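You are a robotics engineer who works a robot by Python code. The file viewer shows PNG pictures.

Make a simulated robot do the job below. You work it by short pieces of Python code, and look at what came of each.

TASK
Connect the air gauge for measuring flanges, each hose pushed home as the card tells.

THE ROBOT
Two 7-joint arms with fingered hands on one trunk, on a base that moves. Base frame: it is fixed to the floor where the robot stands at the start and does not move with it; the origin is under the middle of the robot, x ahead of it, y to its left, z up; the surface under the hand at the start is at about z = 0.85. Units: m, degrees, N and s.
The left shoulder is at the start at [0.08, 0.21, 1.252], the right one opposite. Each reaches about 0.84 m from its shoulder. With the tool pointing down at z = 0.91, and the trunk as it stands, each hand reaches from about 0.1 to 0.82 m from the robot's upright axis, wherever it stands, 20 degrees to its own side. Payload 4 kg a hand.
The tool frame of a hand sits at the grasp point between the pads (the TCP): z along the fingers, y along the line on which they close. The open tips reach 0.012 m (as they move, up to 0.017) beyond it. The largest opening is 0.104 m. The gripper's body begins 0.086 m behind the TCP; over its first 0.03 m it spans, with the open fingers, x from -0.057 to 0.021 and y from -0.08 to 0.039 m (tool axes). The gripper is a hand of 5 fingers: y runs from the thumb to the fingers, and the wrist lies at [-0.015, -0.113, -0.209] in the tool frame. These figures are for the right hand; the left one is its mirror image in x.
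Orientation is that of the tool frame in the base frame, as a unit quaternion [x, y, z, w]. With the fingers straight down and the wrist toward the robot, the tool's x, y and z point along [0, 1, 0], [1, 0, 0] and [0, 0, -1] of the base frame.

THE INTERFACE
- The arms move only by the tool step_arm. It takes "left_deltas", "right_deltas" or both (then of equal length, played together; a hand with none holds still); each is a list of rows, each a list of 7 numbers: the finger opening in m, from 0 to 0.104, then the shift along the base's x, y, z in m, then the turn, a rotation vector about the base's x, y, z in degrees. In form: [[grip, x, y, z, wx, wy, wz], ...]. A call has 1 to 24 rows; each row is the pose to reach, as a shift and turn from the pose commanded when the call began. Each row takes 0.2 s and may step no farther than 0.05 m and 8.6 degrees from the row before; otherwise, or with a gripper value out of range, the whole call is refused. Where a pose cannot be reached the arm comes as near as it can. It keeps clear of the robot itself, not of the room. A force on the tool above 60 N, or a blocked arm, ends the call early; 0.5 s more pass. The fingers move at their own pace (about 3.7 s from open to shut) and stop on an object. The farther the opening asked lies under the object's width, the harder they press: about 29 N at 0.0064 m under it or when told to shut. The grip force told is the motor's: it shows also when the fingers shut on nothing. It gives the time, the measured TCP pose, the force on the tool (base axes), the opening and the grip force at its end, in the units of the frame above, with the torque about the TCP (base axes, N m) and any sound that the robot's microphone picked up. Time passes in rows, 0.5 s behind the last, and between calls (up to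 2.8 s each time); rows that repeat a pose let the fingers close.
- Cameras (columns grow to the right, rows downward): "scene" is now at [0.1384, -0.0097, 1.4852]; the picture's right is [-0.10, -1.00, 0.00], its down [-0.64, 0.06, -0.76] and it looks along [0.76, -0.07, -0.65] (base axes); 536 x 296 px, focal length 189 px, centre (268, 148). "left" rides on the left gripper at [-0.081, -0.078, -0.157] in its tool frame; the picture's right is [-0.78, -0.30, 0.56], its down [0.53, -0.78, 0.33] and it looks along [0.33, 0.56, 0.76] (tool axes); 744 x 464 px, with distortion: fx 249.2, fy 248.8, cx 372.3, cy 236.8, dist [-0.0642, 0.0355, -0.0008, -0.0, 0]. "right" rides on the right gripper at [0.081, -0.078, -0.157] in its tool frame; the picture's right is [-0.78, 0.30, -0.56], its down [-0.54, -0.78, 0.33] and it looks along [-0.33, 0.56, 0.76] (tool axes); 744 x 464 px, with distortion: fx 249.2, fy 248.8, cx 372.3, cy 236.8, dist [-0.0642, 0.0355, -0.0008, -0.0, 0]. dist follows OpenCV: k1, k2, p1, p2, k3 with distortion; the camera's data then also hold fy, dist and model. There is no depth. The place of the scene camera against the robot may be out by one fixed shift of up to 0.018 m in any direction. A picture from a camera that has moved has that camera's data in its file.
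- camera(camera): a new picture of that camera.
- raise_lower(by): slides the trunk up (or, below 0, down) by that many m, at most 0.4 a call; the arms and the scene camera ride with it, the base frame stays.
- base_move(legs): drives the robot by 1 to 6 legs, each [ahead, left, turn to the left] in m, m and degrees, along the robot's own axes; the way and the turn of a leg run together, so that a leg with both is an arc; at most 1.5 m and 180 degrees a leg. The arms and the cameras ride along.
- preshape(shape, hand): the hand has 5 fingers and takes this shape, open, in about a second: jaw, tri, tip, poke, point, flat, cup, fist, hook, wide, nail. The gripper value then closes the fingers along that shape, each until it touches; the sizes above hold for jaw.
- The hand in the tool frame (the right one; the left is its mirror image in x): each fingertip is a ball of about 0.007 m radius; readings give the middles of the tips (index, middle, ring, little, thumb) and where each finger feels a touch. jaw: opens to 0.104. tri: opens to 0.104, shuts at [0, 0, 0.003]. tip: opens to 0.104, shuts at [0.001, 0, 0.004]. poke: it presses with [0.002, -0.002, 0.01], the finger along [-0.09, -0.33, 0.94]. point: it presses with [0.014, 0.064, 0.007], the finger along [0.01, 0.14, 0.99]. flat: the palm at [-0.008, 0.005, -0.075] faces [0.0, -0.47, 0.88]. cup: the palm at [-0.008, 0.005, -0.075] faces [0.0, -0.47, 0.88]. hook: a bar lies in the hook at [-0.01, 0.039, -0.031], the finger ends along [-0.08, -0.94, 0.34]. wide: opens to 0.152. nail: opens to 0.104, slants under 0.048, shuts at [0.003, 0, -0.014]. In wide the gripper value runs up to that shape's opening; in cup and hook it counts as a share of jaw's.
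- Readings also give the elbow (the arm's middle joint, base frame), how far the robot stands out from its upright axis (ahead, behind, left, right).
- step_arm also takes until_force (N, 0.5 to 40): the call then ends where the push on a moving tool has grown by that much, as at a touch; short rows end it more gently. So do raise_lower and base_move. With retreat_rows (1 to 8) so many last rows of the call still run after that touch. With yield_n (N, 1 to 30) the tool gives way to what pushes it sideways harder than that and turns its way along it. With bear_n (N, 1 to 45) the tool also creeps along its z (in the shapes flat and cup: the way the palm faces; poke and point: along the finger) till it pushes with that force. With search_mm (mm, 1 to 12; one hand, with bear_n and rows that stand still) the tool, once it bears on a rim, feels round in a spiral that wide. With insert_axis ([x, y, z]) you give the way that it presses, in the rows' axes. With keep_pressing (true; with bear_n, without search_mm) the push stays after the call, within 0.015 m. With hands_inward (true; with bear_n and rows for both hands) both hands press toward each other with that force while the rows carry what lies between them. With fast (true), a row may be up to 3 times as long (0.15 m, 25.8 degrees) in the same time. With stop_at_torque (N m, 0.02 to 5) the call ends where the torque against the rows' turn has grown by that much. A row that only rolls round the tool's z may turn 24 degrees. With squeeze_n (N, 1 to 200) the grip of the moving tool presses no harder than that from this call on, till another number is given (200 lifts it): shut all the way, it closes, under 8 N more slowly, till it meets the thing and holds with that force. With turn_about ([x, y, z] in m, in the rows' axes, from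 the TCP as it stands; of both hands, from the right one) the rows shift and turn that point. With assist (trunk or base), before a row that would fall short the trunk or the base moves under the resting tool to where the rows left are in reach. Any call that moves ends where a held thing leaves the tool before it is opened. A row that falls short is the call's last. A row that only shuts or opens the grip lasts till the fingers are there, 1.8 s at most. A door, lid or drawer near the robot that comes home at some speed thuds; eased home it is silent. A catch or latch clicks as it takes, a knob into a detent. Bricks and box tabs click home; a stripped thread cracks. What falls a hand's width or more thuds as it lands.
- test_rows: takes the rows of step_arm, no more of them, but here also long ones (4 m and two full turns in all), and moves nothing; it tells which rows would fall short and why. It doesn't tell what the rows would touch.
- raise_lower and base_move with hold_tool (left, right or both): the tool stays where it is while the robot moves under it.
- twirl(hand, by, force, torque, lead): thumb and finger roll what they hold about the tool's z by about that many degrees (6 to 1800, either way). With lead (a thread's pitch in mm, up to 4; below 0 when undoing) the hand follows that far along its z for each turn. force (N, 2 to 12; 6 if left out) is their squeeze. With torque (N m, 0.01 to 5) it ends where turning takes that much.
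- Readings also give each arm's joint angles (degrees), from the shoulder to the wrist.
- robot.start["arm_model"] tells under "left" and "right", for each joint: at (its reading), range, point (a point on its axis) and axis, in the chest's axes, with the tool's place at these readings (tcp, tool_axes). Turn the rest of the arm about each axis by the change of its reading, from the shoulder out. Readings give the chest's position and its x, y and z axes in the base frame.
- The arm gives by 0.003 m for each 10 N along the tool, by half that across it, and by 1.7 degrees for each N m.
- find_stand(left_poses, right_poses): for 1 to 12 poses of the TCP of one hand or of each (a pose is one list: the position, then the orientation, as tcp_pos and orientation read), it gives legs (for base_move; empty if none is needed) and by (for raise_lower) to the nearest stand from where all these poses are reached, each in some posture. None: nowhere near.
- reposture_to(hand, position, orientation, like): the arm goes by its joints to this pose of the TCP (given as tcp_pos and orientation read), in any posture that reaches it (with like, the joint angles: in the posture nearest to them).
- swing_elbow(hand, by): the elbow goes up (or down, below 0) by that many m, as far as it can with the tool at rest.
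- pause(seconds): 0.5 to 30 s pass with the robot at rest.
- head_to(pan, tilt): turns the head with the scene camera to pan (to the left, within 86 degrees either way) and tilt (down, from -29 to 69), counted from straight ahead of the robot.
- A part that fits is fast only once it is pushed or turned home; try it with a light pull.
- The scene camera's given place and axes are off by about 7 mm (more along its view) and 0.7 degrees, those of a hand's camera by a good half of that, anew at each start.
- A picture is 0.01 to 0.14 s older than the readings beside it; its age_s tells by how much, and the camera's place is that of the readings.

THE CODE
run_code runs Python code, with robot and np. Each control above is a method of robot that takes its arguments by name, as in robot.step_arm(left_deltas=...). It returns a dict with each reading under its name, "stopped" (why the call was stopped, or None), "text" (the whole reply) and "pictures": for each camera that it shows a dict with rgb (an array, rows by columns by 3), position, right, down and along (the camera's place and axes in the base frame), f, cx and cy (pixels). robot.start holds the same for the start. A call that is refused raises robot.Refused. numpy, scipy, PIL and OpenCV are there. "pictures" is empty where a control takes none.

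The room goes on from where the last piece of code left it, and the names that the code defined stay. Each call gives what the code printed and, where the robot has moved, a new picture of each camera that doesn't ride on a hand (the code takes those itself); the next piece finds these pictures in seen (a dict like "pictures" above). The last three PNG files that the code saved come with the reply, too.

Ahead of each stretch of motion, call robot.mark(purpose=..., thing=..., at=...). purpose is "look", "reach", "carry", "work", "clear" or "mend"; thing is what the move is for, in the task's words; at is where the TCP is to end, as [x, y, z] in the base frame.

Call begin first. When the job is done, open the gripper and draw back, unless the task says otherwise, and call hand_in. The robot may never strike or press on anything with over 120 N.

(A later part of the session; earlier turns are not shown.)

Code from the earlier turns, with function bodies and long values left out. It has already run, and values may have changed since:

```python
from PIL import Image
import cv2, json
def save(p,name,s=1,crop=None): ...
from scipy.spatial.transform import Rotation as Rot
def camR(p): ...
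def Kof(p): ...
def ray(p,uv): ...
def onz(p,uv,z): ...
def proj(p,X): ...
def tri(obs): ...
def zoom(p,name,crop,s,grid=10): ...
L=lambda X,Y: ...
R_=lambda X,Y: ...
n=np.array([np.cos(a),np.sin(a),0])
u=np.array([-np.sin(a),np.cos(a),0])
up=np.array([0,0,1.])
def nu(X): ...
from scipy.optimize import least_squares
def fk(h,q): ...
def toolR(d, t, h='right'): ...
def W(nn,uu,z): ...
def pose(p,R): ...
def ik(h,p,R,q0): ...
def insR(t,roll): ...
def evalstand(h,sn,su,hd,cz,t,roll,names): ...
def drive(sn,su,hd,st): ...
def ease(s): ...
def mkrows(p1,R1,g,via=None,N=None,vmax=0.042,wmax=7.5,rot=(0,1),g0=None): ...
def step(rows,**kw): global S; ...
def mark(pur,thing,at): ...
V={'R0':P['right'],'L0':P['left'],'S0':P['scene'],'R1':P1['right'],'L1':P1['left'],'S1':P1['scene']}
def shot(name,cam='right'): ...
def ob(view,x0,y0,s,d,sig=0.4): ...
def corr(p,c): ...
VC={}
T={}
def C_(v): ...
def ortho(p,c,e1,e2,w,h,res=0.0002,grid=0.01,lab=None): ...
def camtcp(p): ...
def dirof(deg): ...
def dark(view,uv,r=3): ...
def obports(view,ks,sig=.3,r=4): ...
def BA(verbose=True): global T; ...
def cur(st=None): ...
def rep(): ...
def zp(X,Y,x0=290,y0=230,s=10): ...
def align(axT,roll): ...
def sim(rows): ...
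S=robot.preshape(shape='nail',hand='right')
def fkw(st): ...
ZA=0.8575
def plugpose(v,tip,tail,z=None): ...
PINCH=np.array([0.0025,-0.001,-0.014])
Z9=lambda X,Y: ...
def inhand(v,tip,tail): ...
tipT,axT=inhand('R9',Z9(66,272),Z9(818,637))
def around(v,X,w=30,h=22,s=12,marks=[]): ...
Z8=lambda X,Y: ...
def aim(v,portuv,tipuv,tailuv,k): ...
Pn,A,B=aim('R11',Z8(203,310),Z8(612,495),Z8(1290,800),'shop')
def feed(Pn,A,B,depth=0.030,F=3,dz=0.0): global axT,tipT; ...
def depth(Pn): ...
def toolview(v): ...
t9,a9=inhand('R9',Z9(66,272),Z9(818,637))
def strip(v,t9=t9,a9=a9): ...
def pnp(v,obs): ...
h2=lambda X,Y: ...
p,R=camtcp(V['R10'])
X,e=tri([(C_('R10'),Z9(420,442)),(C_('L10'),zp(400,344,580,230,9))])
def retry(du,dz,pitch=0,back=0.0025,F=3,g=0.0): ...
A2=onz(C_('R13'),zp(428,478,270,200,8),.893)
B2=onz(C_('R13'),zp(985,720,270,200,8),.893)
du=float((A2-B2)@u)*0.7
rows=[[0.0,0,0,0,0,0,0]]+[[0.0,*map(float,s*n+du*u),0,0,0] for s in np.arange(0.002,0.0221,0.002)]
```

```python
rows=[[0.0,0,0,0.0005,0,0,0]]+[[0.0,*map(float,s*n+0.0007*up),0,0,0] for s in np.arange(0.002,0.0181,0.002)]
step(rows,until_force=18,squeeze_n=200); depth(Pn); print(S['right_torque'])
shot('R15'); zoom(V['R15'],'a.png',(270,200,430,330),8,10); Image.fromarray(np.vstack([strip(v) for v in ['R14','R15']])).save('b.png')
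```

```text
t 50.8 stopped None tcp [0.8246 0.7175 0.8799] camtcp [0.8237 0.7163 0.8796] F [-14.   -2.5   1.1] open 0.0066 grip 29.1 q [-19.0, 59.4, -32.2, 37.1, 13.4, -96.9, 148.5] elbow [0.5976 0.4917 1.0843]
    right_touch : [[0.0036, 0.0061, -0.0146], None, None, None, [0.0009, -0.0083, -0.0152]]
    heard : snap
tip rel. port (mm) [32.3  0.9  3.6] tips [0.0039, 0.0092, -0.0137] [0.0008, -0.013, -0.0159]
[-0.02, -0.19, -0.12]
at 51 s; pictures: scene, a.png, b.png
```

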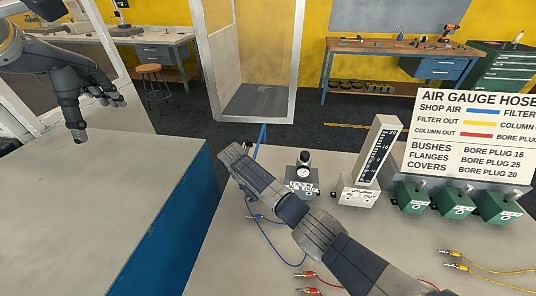

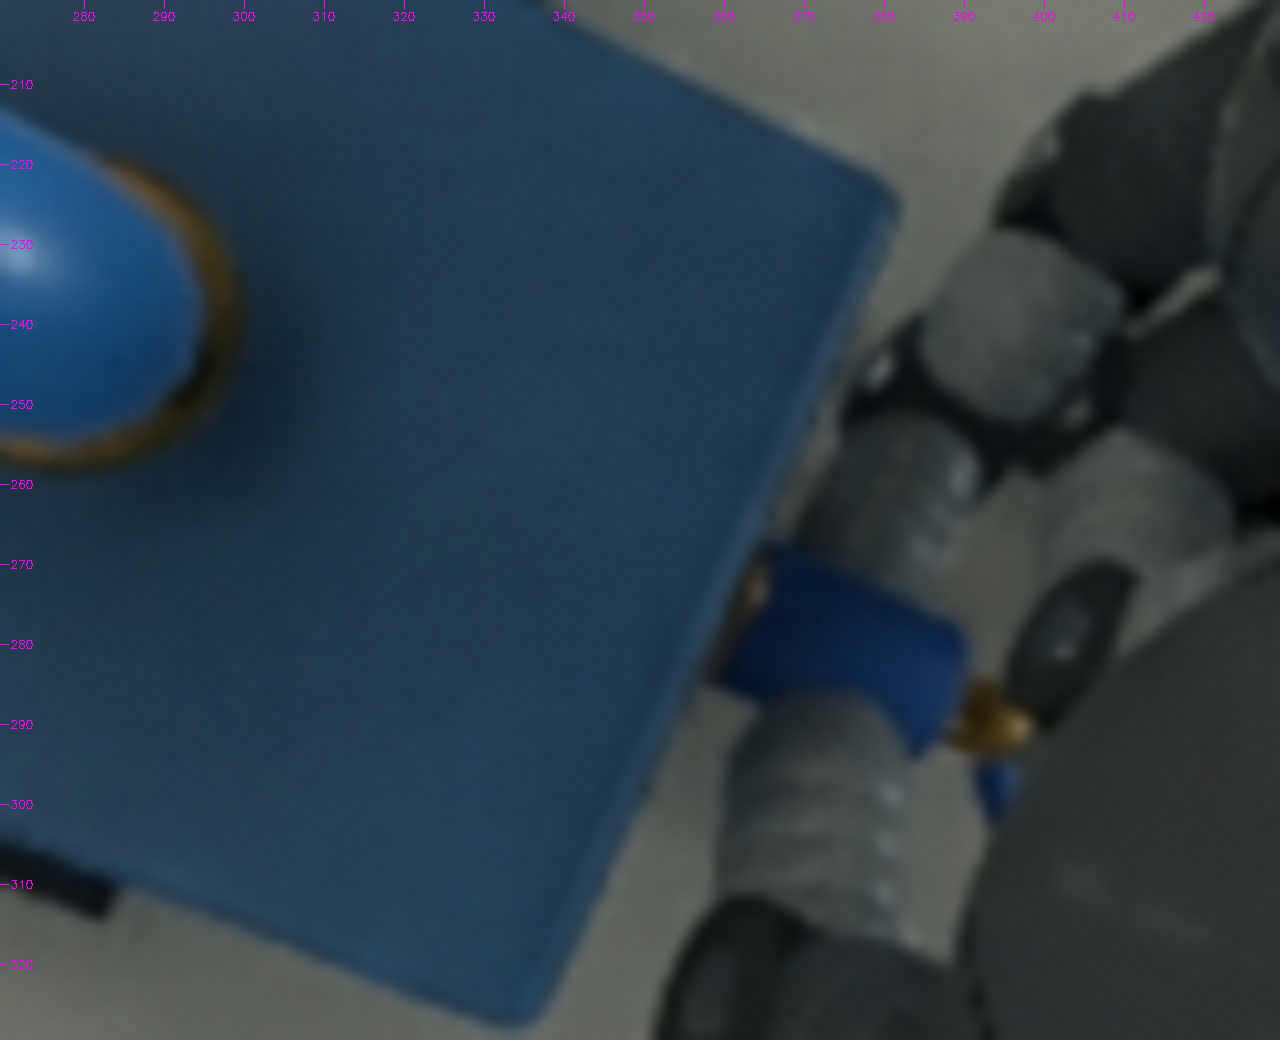

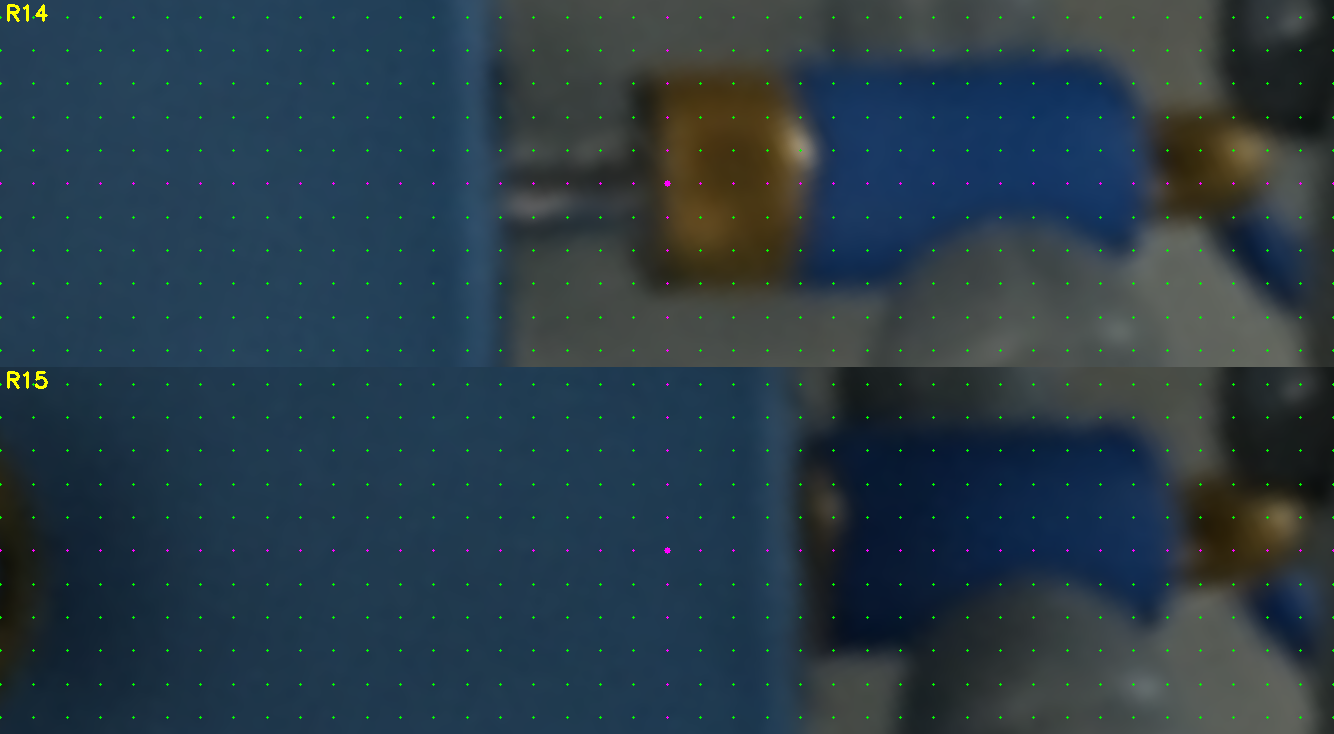

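```python
def tailn(v,uv): 
    X=onz(C_(v),uv,.893); return nu(X)
print(tailn('R15',zp(1018,735,270,200,8)))
mark('work','blue hose in SHOP AIR',cur()[0]-0.003*n)
step([[0.0,*map(float,-s*n),0,0,0] for s in (0.003,0.0055,0.007)]); depth(Pn)
shot('R16'); Image.fromarray(np.vstack([strip(v) for v in ['R15','R16']])).save('b.png'); save(V['R16'],'r.png',2)
Image.fromarray(ortho(C_('R16'),W(.70,.55,ZA),-u,n,.16,.17,res=.0003,grid=.02)).save('a.png')
```

```text
[0.8047 0.7122 0.893 ]
t 53.6 stopped None tcp [0.8226 0.7175 0.8799] camtcp [0.8217 0.7163 0.8794] F [-3.8 -2.1 -0.2] open 0.0068 grip 29.0 q [-18.8, 58.5, -32.2, 39.0, 12.9, -97.6, 148.9] elbow [0.5939 0.4893 1.0824]
    right_touch : [[0.0042, 0.0052, -0.0136], None, None, None, [0.003, -0.0079, -0.0149]]
tip rel. port (mm) [30.2  0.9  3.6] tips [0.0039, 0.0092, -0.0137] [0.0027, -0.0132, -0.0165]
at 54 s; pictures: scene, b.png, r.png, a.png
```

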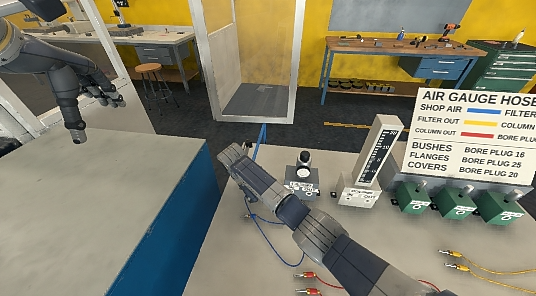

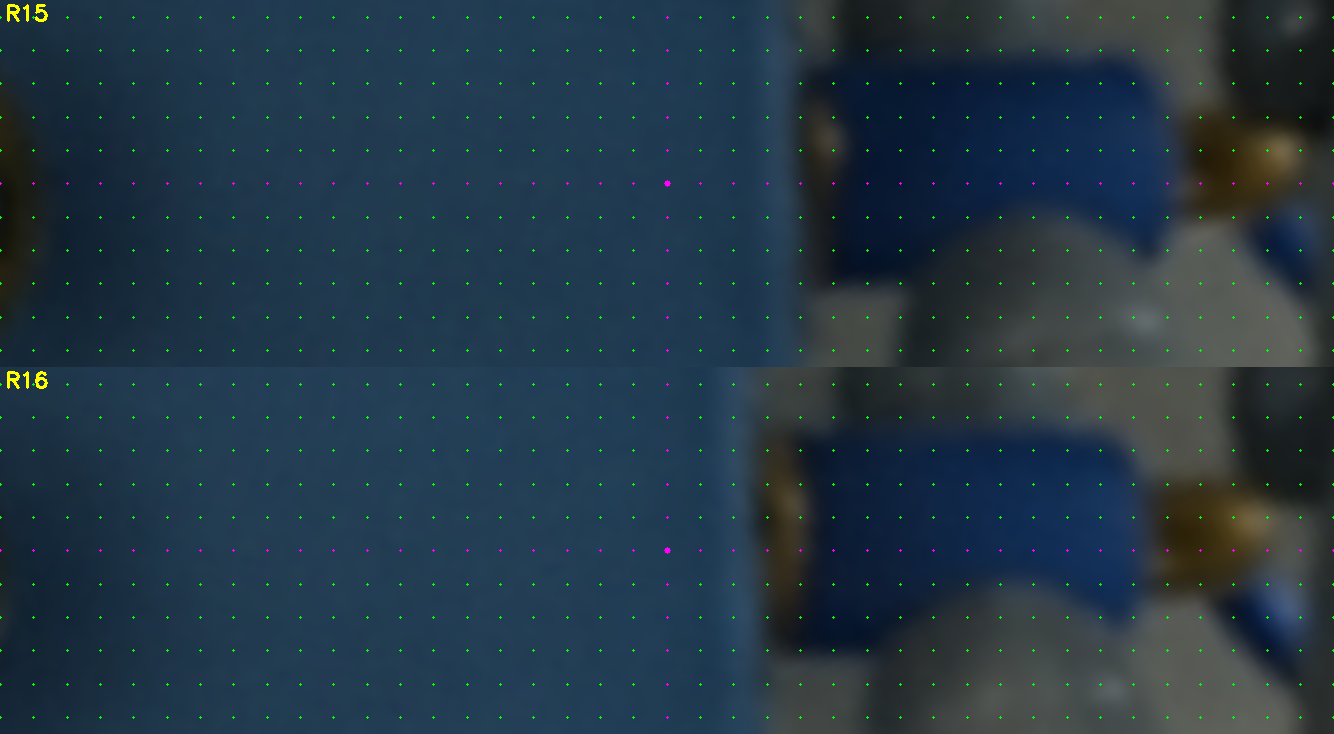

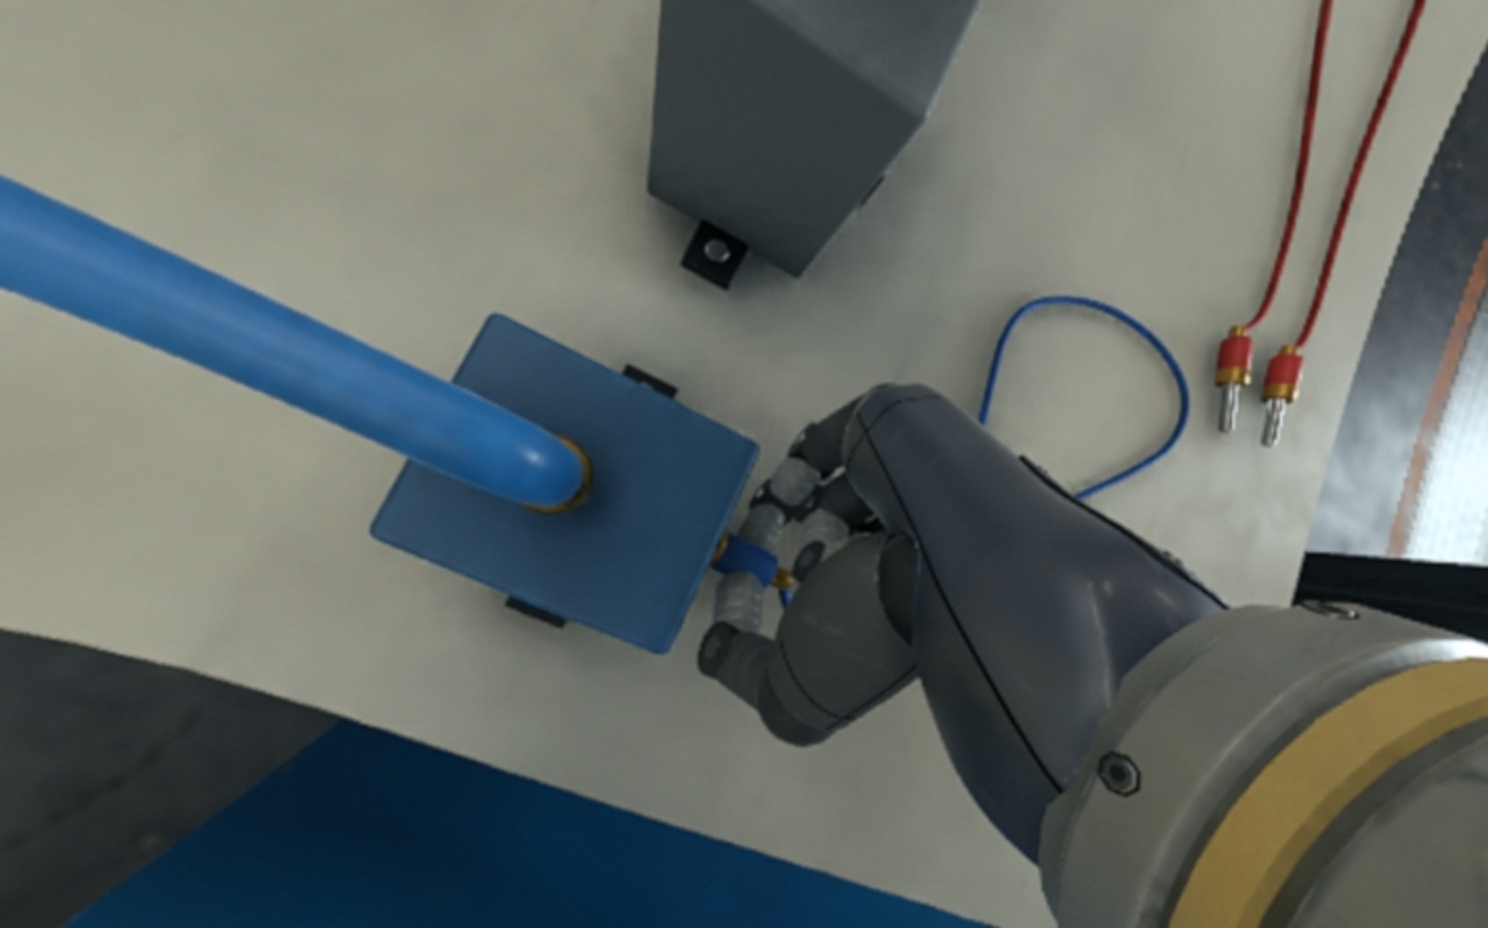

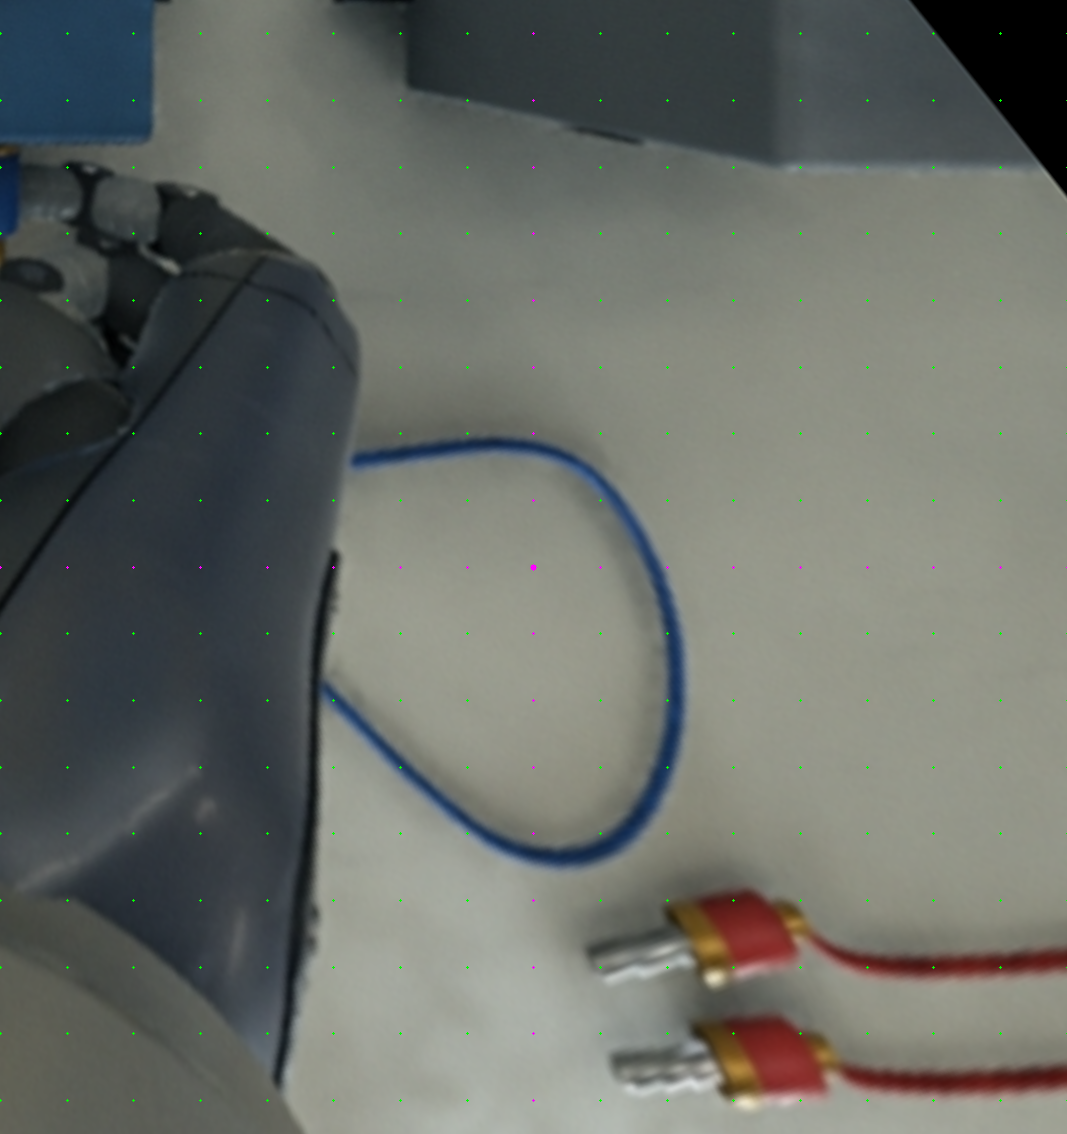

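```python
shot('S16','scene')
step([[0.0,*map(float,-s*n),0,0,0] for s in (0.0035,0.006)]); depth(Pn)
shot('R17'); shot('S17','scene'); shot('L17','left'); Image.fromarray(np.vstack([strip(v) for v in ['R16','R17']])).save('b.png')
Image.fromarray(np.hstack([ortho(C_(v),W(.72,.63,ZA),-u,n,.13,.15,res=.0005,grid=.02,lab=v) for v in ['S16','S17','L17']])).save('a.png')
```

```text
t 54.7 stopped None tcp [0.8225 0.7169 0.8813] camtcp [0.8203 0.7164 0.8809] F [ 5.4 -1.8 -0.7] open 0.0061 grip 29.5 q [-18.7, 57.9, -32.2, 40.5, 12.6, -98.3, 149.3] elbow [0.5931 0.4905 1.0776]
    right_touch : [[0.0042, 0.0049, -0.0134], None, None, None, [0.004, -0.0085, -0.0153]]
tip rel. port (mm) [28.7  1.1  5.2] tips [0.0039, 0.0092, -0.0137] [0.0041, -0.0133, -0.0162]
at 55 s; pictures: scene, b.png, a.png
```

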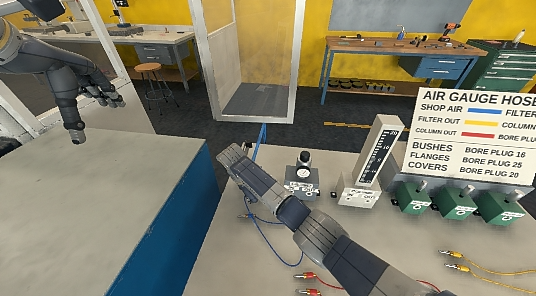

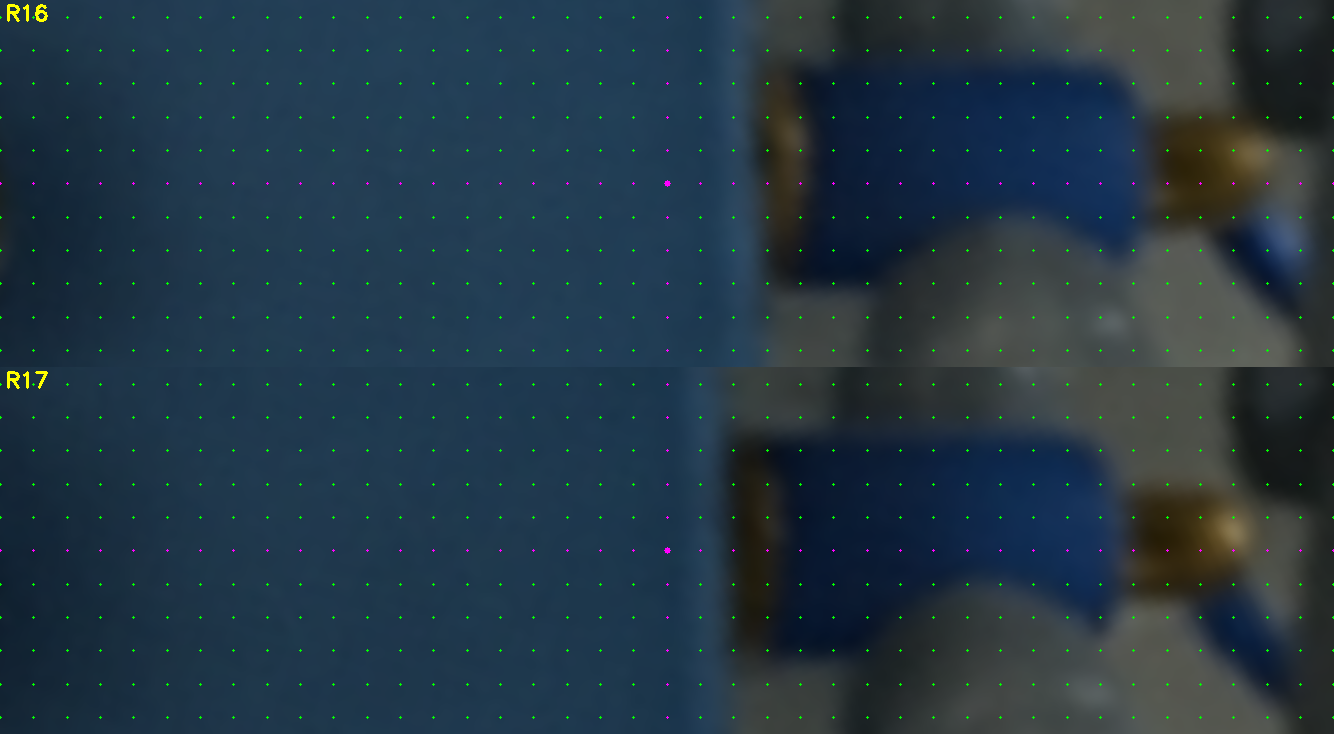

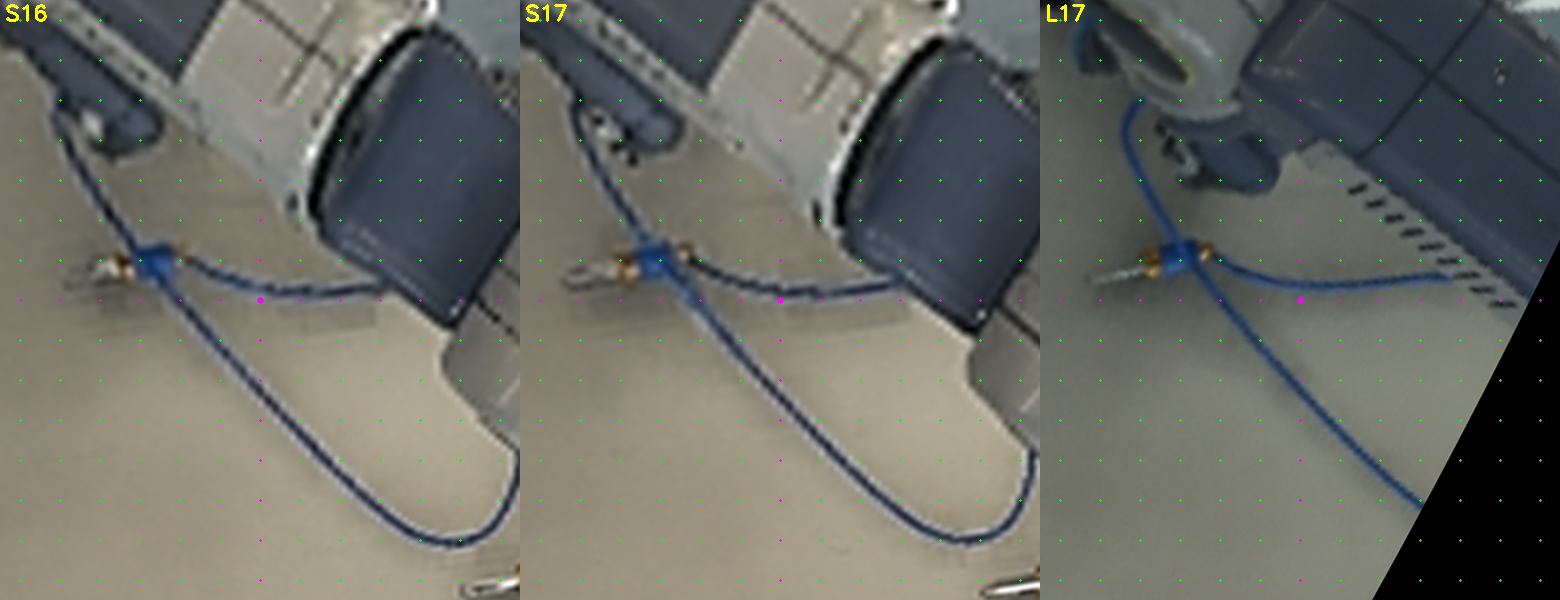

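```python
def detect(v,c0,col,rad=0.045,res=0.0005):
    p=C_(v); c0=np.array([c0[0],c0[1],ZA]); w=rad+.03
    xs=np.arange(-w,w,res); X,Y=np.meshgrid(xs,xs); Pw=c0-X[...,None]*u-Y[...,None]*n
    uv=proj(p,Pw.reshape(-1,3)).astype(np.float32).reshape(*X.shape,2)
    im=cv2.remap(np.ascontiguousarray(p['rgb']),uv[...,0],uv[...,1],cv2.INTER_LINEAR).astype(float); r,g,b=im[...,0],im[...,1],im[...,2]
    m={'blue':(b>r+35)&(b>1.7*r),'red':(r>g+40)&(g<b+22)}[col]&(Pw@n<.80)&(Pw@u<.825)
    m=cv2.morphologyEx(m.astype(np.uint8),cv2.MORPH_OPEN,cv2.getStructuringElement(cv2.MORPH_ELLIPSE,(19,19)))
    N,lab=cv2.connectedComponents(m); cs=[(Pw[lab==i].mean(0),(lab==i).sum()*res*res*1e6) for i in range(1,N)]
    cs=[x for x in cs if np.linalg.norm(x[0]-c0)<rad]
    if not cs: return None
    c,ar=min(cs,key=lambda x:np.linalg.norm(x[0]-c0))
    br=((r>b+35)&(g>b+18)&(r>1.6*b)&(np.linalg.norm(Pw-c,axis=2)<.025)).astype(np.uint8)
    N,lab=cv2.connectedComponents(br); bs=sorted([((lab==i).sum()*res*res*1e6,Pw[lab==i].mean(0)) for i in range(1,N)],key=lambda x:-x[0])
    if not bs: return None
    d=bs[0][1]-(bs[1][1] if len(bs)>1 and bs[1][0]>20 and (bs[1][1]-c)@(bs[0][1]-c)<0 else c); d/=np.linalg.norm(d)
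    o=p['position']-c; c=c+d*0.0052*(o@d)/np.linalg.norm(o-(o@d)*d)
    print(v,'sleeve',nu(c),'dir',np.degrees(np.arctan2(d@u,d@n)).round(1),'areas',round(ar),[round(x[0]) for x in bs[:2]])
    return c,d,ar,bs[0][0]
def shot(name,cam='right'):
    r=robot.camera(camera=cam); p=r['pictures'][cam]; p['t']=r.get('time',S['time']); p['tips']=np.array(S['right_fingertips']); V[name]=p; return p
detect('R7',W(.675,.644,0),'blue'); D0=detect('L17',W(.74,.69,0),'blue')
shot('L18','left'); D1=detect('L18',W(.74,.70,0),'blue'); print(V['L18']['t'])
c=(D1 or D0)[0]; d=dirof(104)
Rg=toolR(d,10); g=c+0.022*d; g[2]=0.887; g=g-Rg@PINCH
p,R=cur()
mark('clear','blue hose',p+0.03*up)
step([[0.026,*map(float,0.0035*n),0,0,0]]*2)
mark('reach','blue hose',g)
p,R=cur()
step(mkrows(g,Rg,0.026,via=[p-0.06*R[:,2]-0.005*n,g+0.055*up],rot=(0.08,1),wmax=8.4))
shot('R18'); shot('L19','left'); D2=detect('R18',c+0.03*d,'blue'); print(V['R18']['t'])
ok=D1 is not None and D2 is not None and 200<D2[2]<400 and D2[3]>70
if ok:
    vel=(D2[0]-D1[0])/max(V['R18']['t']-V['L18']['t'],3); print('vel',nu(vel))
    d=D2[1]; Rg=toolR(d,10); g=D2[0]+d*(vel@d)*2.5-0.001*d; g[2]=0.8588; g=g-Rg@PINCH
    step(mkrows(g,Rg,0.026,N=4))
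    shot('R19'); D3=detect('R19',D2[0]+vel*1.3,'blue'); print(V['R19']['t'])
    if D3 is not None and 200<D3[2]<400:
        v2=(D3[0]-D2[0])/max(V['R19']['t']-V['R18']['t'],1.2); print('vel',nu(v2))
        p,R=cur(); sh=D3[0]+d*(v2@d)*2.0-0.001*d-(p+R@PINCH); sh[2]=0
        step([[0.026,*map(float,sh*f),0,0,0] for f in (.5,1,1,1)],bear_n=3)
        shot('R20'); D4=detect('R20',D3[0]+v2*1.3,'blue')
        if D4 is not None and 200<D4[2]<400 and S['right_force'][2]>1.2:
            v3=(D4[0]-D3[0])/max(V['R20']['t']-V['R19']['t'],1.2)
            p,R=cur(); sh=D4[0]+d*(v3@d)*0.6-0.001*d-(p+R@PINCH); sh[2]=0; print('last shift',nu(sh))
            if np.linalg.norm(sh)<0.0025: sh*=0
            if np.linalg.norm(sh)<0.012: step([[0.0,*map(float,sh),0,0,0]]*4,bear_n=3,squeeze_n=5); print(S['right_fingertips'])
shot('R21'); save(V['R18'],'r.png',2); zoom(V['R21'],'a.png',(280,200,460,350),7,10)
```

```text
R7 sleeve [0.6743 0.6435 0.8575] dir 68.9 areas 256 [111, 26]
L17 sleeve [0.7415 0.6916 0.8575] dir 104.1 areas 260 [50, 7]
L18 sleeve [0.7416 0.6915 0.8575] dir 102.7 areas 257 [50, 9]
54.7
t 56.3 stopped None tcp [0.821  0.7162 0.8785] camtcp [0.8206 0.7163 0.88  ] F [-0.7  0.7  0.1] open 0.0282 grip 0.1 q [-18.8, 58.1, -32.1, 39.7, 12.8, -98.0, 149.1] elbow [0.5942 0.4915 1.0774]
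t 61.1 stopped None tcp [0.7376 0.7149 0.8734] camtcp [0.7358 0.7136 0.8727] F [ 0.6 -1.1  0.4] open 0.0265 grip 0.0 q [13.1, 39.7, -71.4, 86.1, 9.6, -73.0, 65.7] elbow [0.5678 0.3502 1.018 ]
R18 sleeve [0.7413 0.7325 0.8575] dir 102.8 areas 271 [100, 28]
61.1
vel [-0.0001  0.0064 -0.    ]
t 63.1 stopped None tcp [0.7398 0.7475 0.8448] camtcp [0.7384 0.7471 0.8439] F [-0.2 -0.3  0.1] open 0.0264 grip 0.1 q [4.7, 40.8, -69.4, 76.1, 7.5, -67.9, 70.8] elbow [0.5746 0.3777 1.0191]
R19 sleeve [0.7391 0.7436 0.8575] dir 100.1 areas 222 [99, 10]
63.1
vel [-0.0011  0.0055  0.    ]
t 64.2 stopped None tcp [0.7386 0.7539 0.8417] camtcp [0.7383 0.7553 0.8427] F [ 0.7 -1.6  3.1] open 0.0264 grip 0.0 q [2.8, 41.4, -68.8, 74.4, 7.5, -67.5, 71.6] elbow [0.5738 0.3835 1.024 ]
    left_mean force : [-0.25, -0.1, -0.15]
    right_mean force : [-0.01, -0.95, 2.48]
    right_touch : [None, [-0.0109, 0.0023, -0.0228], None, None, [-0.0022, -0.0227, -0.0074]]
R20 sleeve [0.738  0.7447 0.8575] dir 91.1 areas 164 [94]
at 64 s; pictures: scene, r.png, a.png
```

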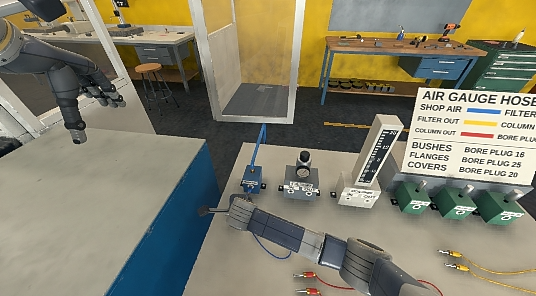

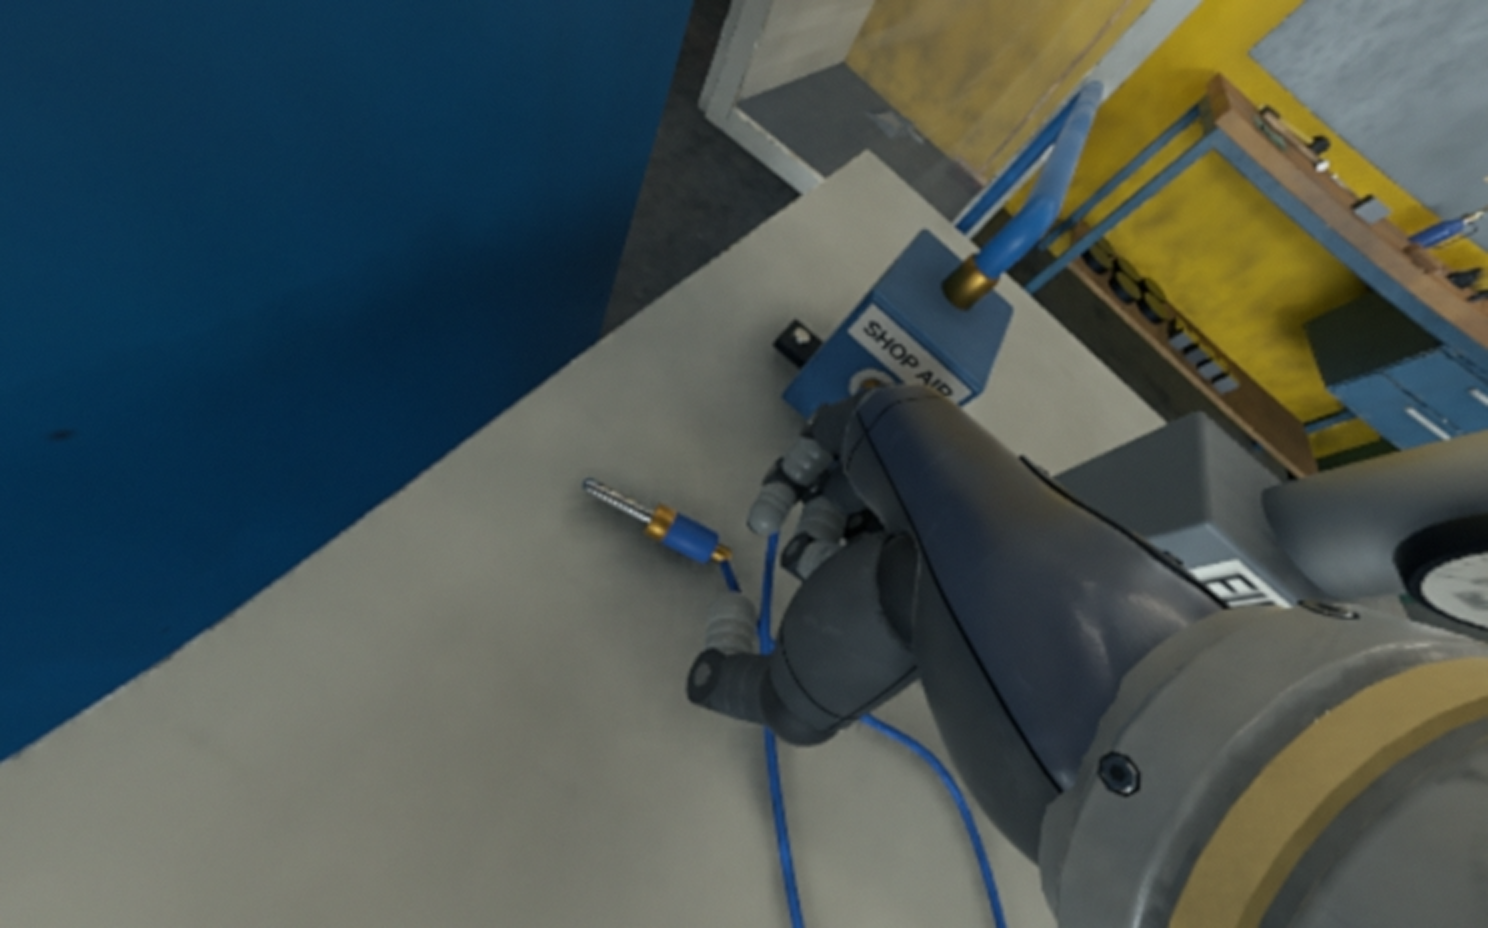

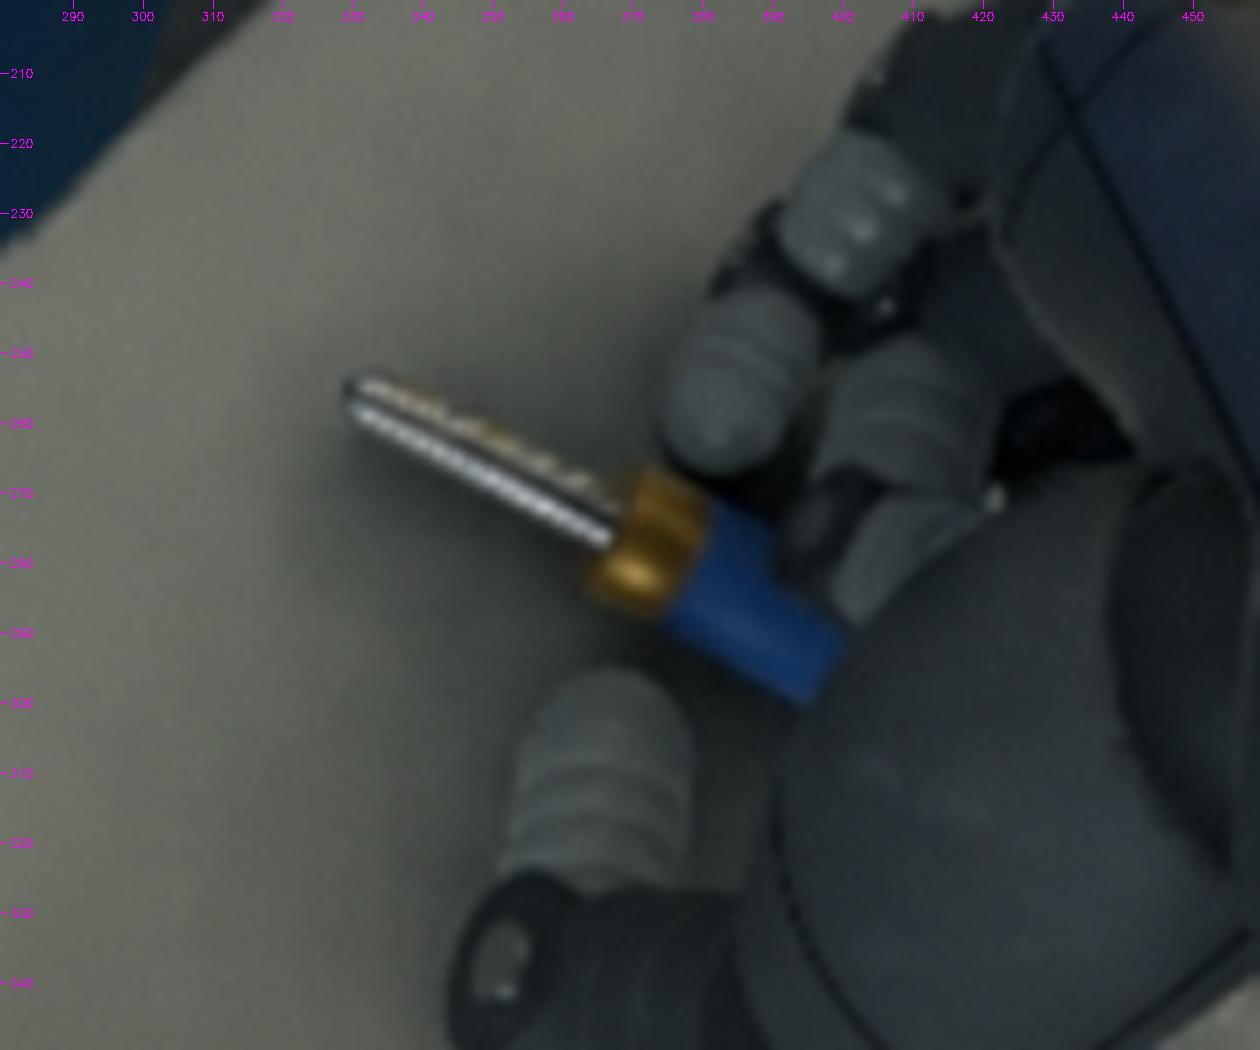

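```python
def nutpos(v,c0,d,res=0.0004,w=.02):
    p=C_(v); c0=np.array([c0[0],c0[1],ZA])
    xs=np.arange(-w,w,res); X,Y=np.meshgrid(xs,xs); Pw=c0-X[...,None]*u-Y[...,None]*n
    uv=proj(p,Pw.reshape(-1,3)).astype(np.float32).reshape(*X.shape,2)
    im=cv2.remap(np.ascontiguousarray(p['rgb']),uv[...,0],uv[...,1],cv2.INTER_LINEAR).astype(float); r,g,b=im[...,0],im[...,1],im[...,2]
    br=((r>b+22)&(g>b+12)&(r>1.6*b)).astype(np.uint8); N,lab=cv2.connectedComponents(br)
    i=1+np.argmax([(lab==i).sum() for i in range(1,N)]); c=Pw[lab==i].mean(0)
    o=p['position']-c; return c+d*0.004*(o@d)/np.linalg.norm(o-(o@d)*d)
off=(nutpos('R18',D2[0]+.013*d,d)-D2[0])@d; print('nut offset',off)
def err(v):
    p,R=camtcp(V[v]); pc=p+R@PINCH; c=nutpos(v,pc+0.008*d,d)-off*d; e=c-0.0015*d-pc; e[2]=0; print(v,V[v]['t'],'sleeve',nu(c),'err along',round(e@d,4),'across',round(e@np.cross(d,up),4)); return c,e
shot('R22'); c1,e1=err('R22')
step([[0.026,0,0,0.0035,0,0,0],[0.026,*map(float,0.45*e1+0.0035*up),0,0,0]])
shot('R23'); c2,e2=err('R23')
lead=float(np.clip((c2-c1)@d,0,0.006))*1.3
sh=e2+lead*d
step([[0.026,*map(float,sh*f-0.0015*up),0,0,0] for f in (.7,1,1,1)],bear_n=3)
shot('R24'); c3,e3=err('R24')
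sh=e3+float(np.clip((c3-c2)@d,0,0.008))*0.4*d
if np.linalg.norm(sh)<0.002: sh*=0
if np.linalg.norm(sh)<0.009 and S['right_force'][2]>1.0:
    step([[0.0,*map(float,sh),0,0,0]]*3,bear_n=3,squeeze_n=5); print(S['right_fingertips'])
shot('R25'); err('R25'); zoom(V['R25'],'a.png',(300,220,440,350),9,10)
```

```text
nut offset 0.014271269302794945
R22 64.2 sleeve [0.7407 0.7445 0.8575] err along -0.0125 across 0.001
t 65.2 stopped None tcp [0.7421 0.7491 0.8457] camtcp [0.7394 0.7485 0.8447] F [ 1.  -0.3 -0.2] open 0.026 grip 0.1 q [4.1, 41.0, -68.8, 75.6, 7.6, -67.9, 70.7] elbow [0.5763 0.3825 1.0216]
R23 65.2 sleeve [0.7405 0.7425 0.8575] err along -0.0076 across 0.0008
t 66.7 stopped None tcp [0.7454 0.743  0.8422] camtcp [0.7434 0.7426 0.8409] F [-1.2  0.9  4.1] open 0.0265 grip 0.1 q [5.4, 40.4, -68.9, 75.9, 7.6, -67.2, 69.7] elbow [0.5699 0.3741 1.0194]
    left_mean force : [-0.18, 0.21, -0.04]
    right_mean force : [-0.83, 1.77, 3.88]
    right_touch : [[0.0007, 0.02, -0.0072], None, None, None, [-0.0023, -0.0237, -0.0077]]
R24 66.7 sleeve [0.7414 0.7427 0.8575] err along -0.0009 across -0.001
t 68.6 stopped None tcp [0.7459 0.7426 0.8425] camtcp [0.7426 0.7424 0.8423] F [ 0.3 -0.4  2.4] open 0.0093 grip 5.2 q [5.7, 40.2, -69.0, 76.2, 7.2, -67.2, 69.7] elbow [0.5734 0.3736 1.0195]
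    left_mean force : [0.05, 0.07, -0.24]
    right_mean force : [0.02, 0.09, 3.07]
    right_touch : [[0.0032, 0.0078, -0.0134], None, None, None, [0.0019, -0.0084, -0.0151]]
[[0.0036, 0.0101, -0.0137], [-0.0095, -0.0036, -0.055], [-0.0249, -0.0072, -0.0614], [-0.0358, -0.0074, -0.0684], [0.0027, -0.0131, -0.0165]]
R25 68.6 sleeve [0.7392 0.7434 0.8575] err along 0.0002 across -0.002
at 69 s; pictures: scene, a.png
```

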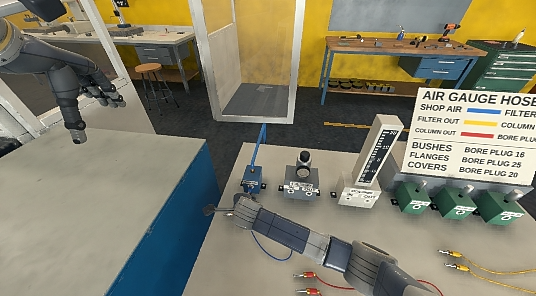

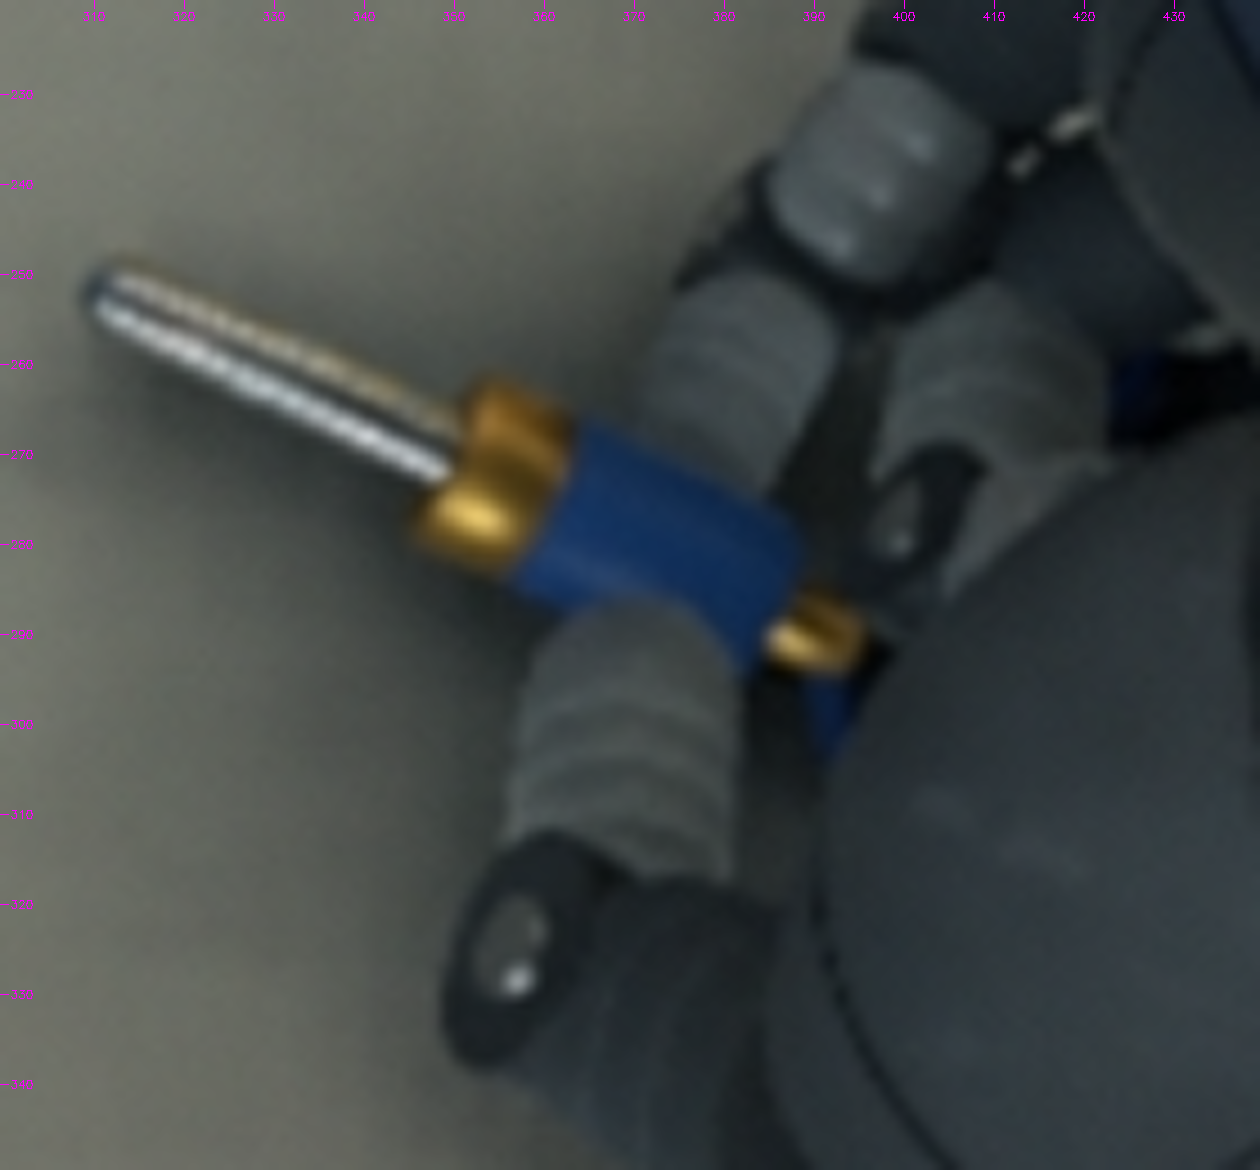

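```python
X,e=tri([(VC['R2'],h2(860,155)),(VC['R1'],zp(785,476,160,180,5)),(VC['R7'],h2(1060,162))]); print('dial',nu(X),e)
X,e=tri([(VC['R1'],zp(892,377,160,180,5)),(VC['R0'],zp(700,135,100,0,4))]); print('knob top',nu(X),e)
tipT,axT=inhand('R25',Z9(84,286),Z9(845,648)); tG,aG=tipT.copy(),axT.copy()
ZP=0.8937
def portpos(k):
    p=T[k].copy(); p[2]=ZP; return p
def carry_rows(k,roll,via,standoff=0.04,vmax=.022,wmax=7.5,lift=(0.005,0.013)):
    Ri=align(axT,roll); pp=portpos(k)-standoff*n-Ri@tipT
    L=lift[-1]*up
    r=mkrows(pp-L,Ri,0.0,via=[v-L for v in via],vmax=vmax,wmax=wmax,rot=(0.03,1))
    rows=[[0.0,0,0,z,0,0,0] for z in lift]+[[x[0],x[1],x[2],x[3]+lift[-1],*x[4:]] for x in r]
    return rows,pp
rows,pp=carry_rows('fin',10,[W(.735,.745,.91),W(.68,.57,.895)])
print(len(rows)); tr=robot.test_rows(right_deltas=rows+[[0.0,*(np.array(rows[-1][1:4])+0.072*n),*rows[-1][4:]]]); print(tr['text'])
if tr['text'].startswith('every row'):
    mark('carry','blue hose',pp); step(rows); print(S['right_fingertips'])
    shot('R26'); save(V['R26'],'r.png',2); zoom(V['R26'],'a.png',(230,190,410,330),8,10); Image.fromarray(np.vstack([strip(v,tG,aG) for v in ['R25','R26']])).save('b.png')
```

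```text
dial [0.8481 0.5199 0.998 ] [array([-1.1, -0.1]), array([ 0.4, -0.2]), array([0.2, 1. ])]
knob top [0.8857 0.5207 1.0493] [array([ 1.2, -0.5]), array([-1. ,  0.2])]
z 0.8572 len 0.0649 tip [ 0.0507 -0.0042 -0.0061] axis [ 0.984 -0.022  0.176] tail [-0.0132 -0.0028 -0.0175]
20
every row is in reach
right fingertips at the last pose, as now bent (base frame): [[0.962, 0.233, 0.891], [0.946, 0.246, 0.93], [0.931, 0.255, 0.935], [0.92, 0.259, 0.939], [0.969, 0.254, 0.896]]
t 73.8 stopped None tcp [0.7556 0.5542 0.8759] camtcp [0.7551 0.5541 0.8751] F [ 0.3 -0.1 -0.6] open 0.007 grip 3.1 q [-31.9, 31.7, 9.7, 76.5, -35.3, -115.3, 120.4] elbow [0.4803 0.4685 0.9863]
    right_touch : [[0.0041, 0.0046, -0.0126], None, None, None, [0.0031, -0.0075, -0.014]]
[[0.0041, 0.0098, -0.0125], [-0.009, -0.0039, -0.0536], [-0.0245, -0.0059, -0.0604], [-0.0363, -0.0071, -0.0667], [0.0023, -0.0143, -0.0153]]
at 74 s; pictures: scene, r.png, a.png, b.png
```

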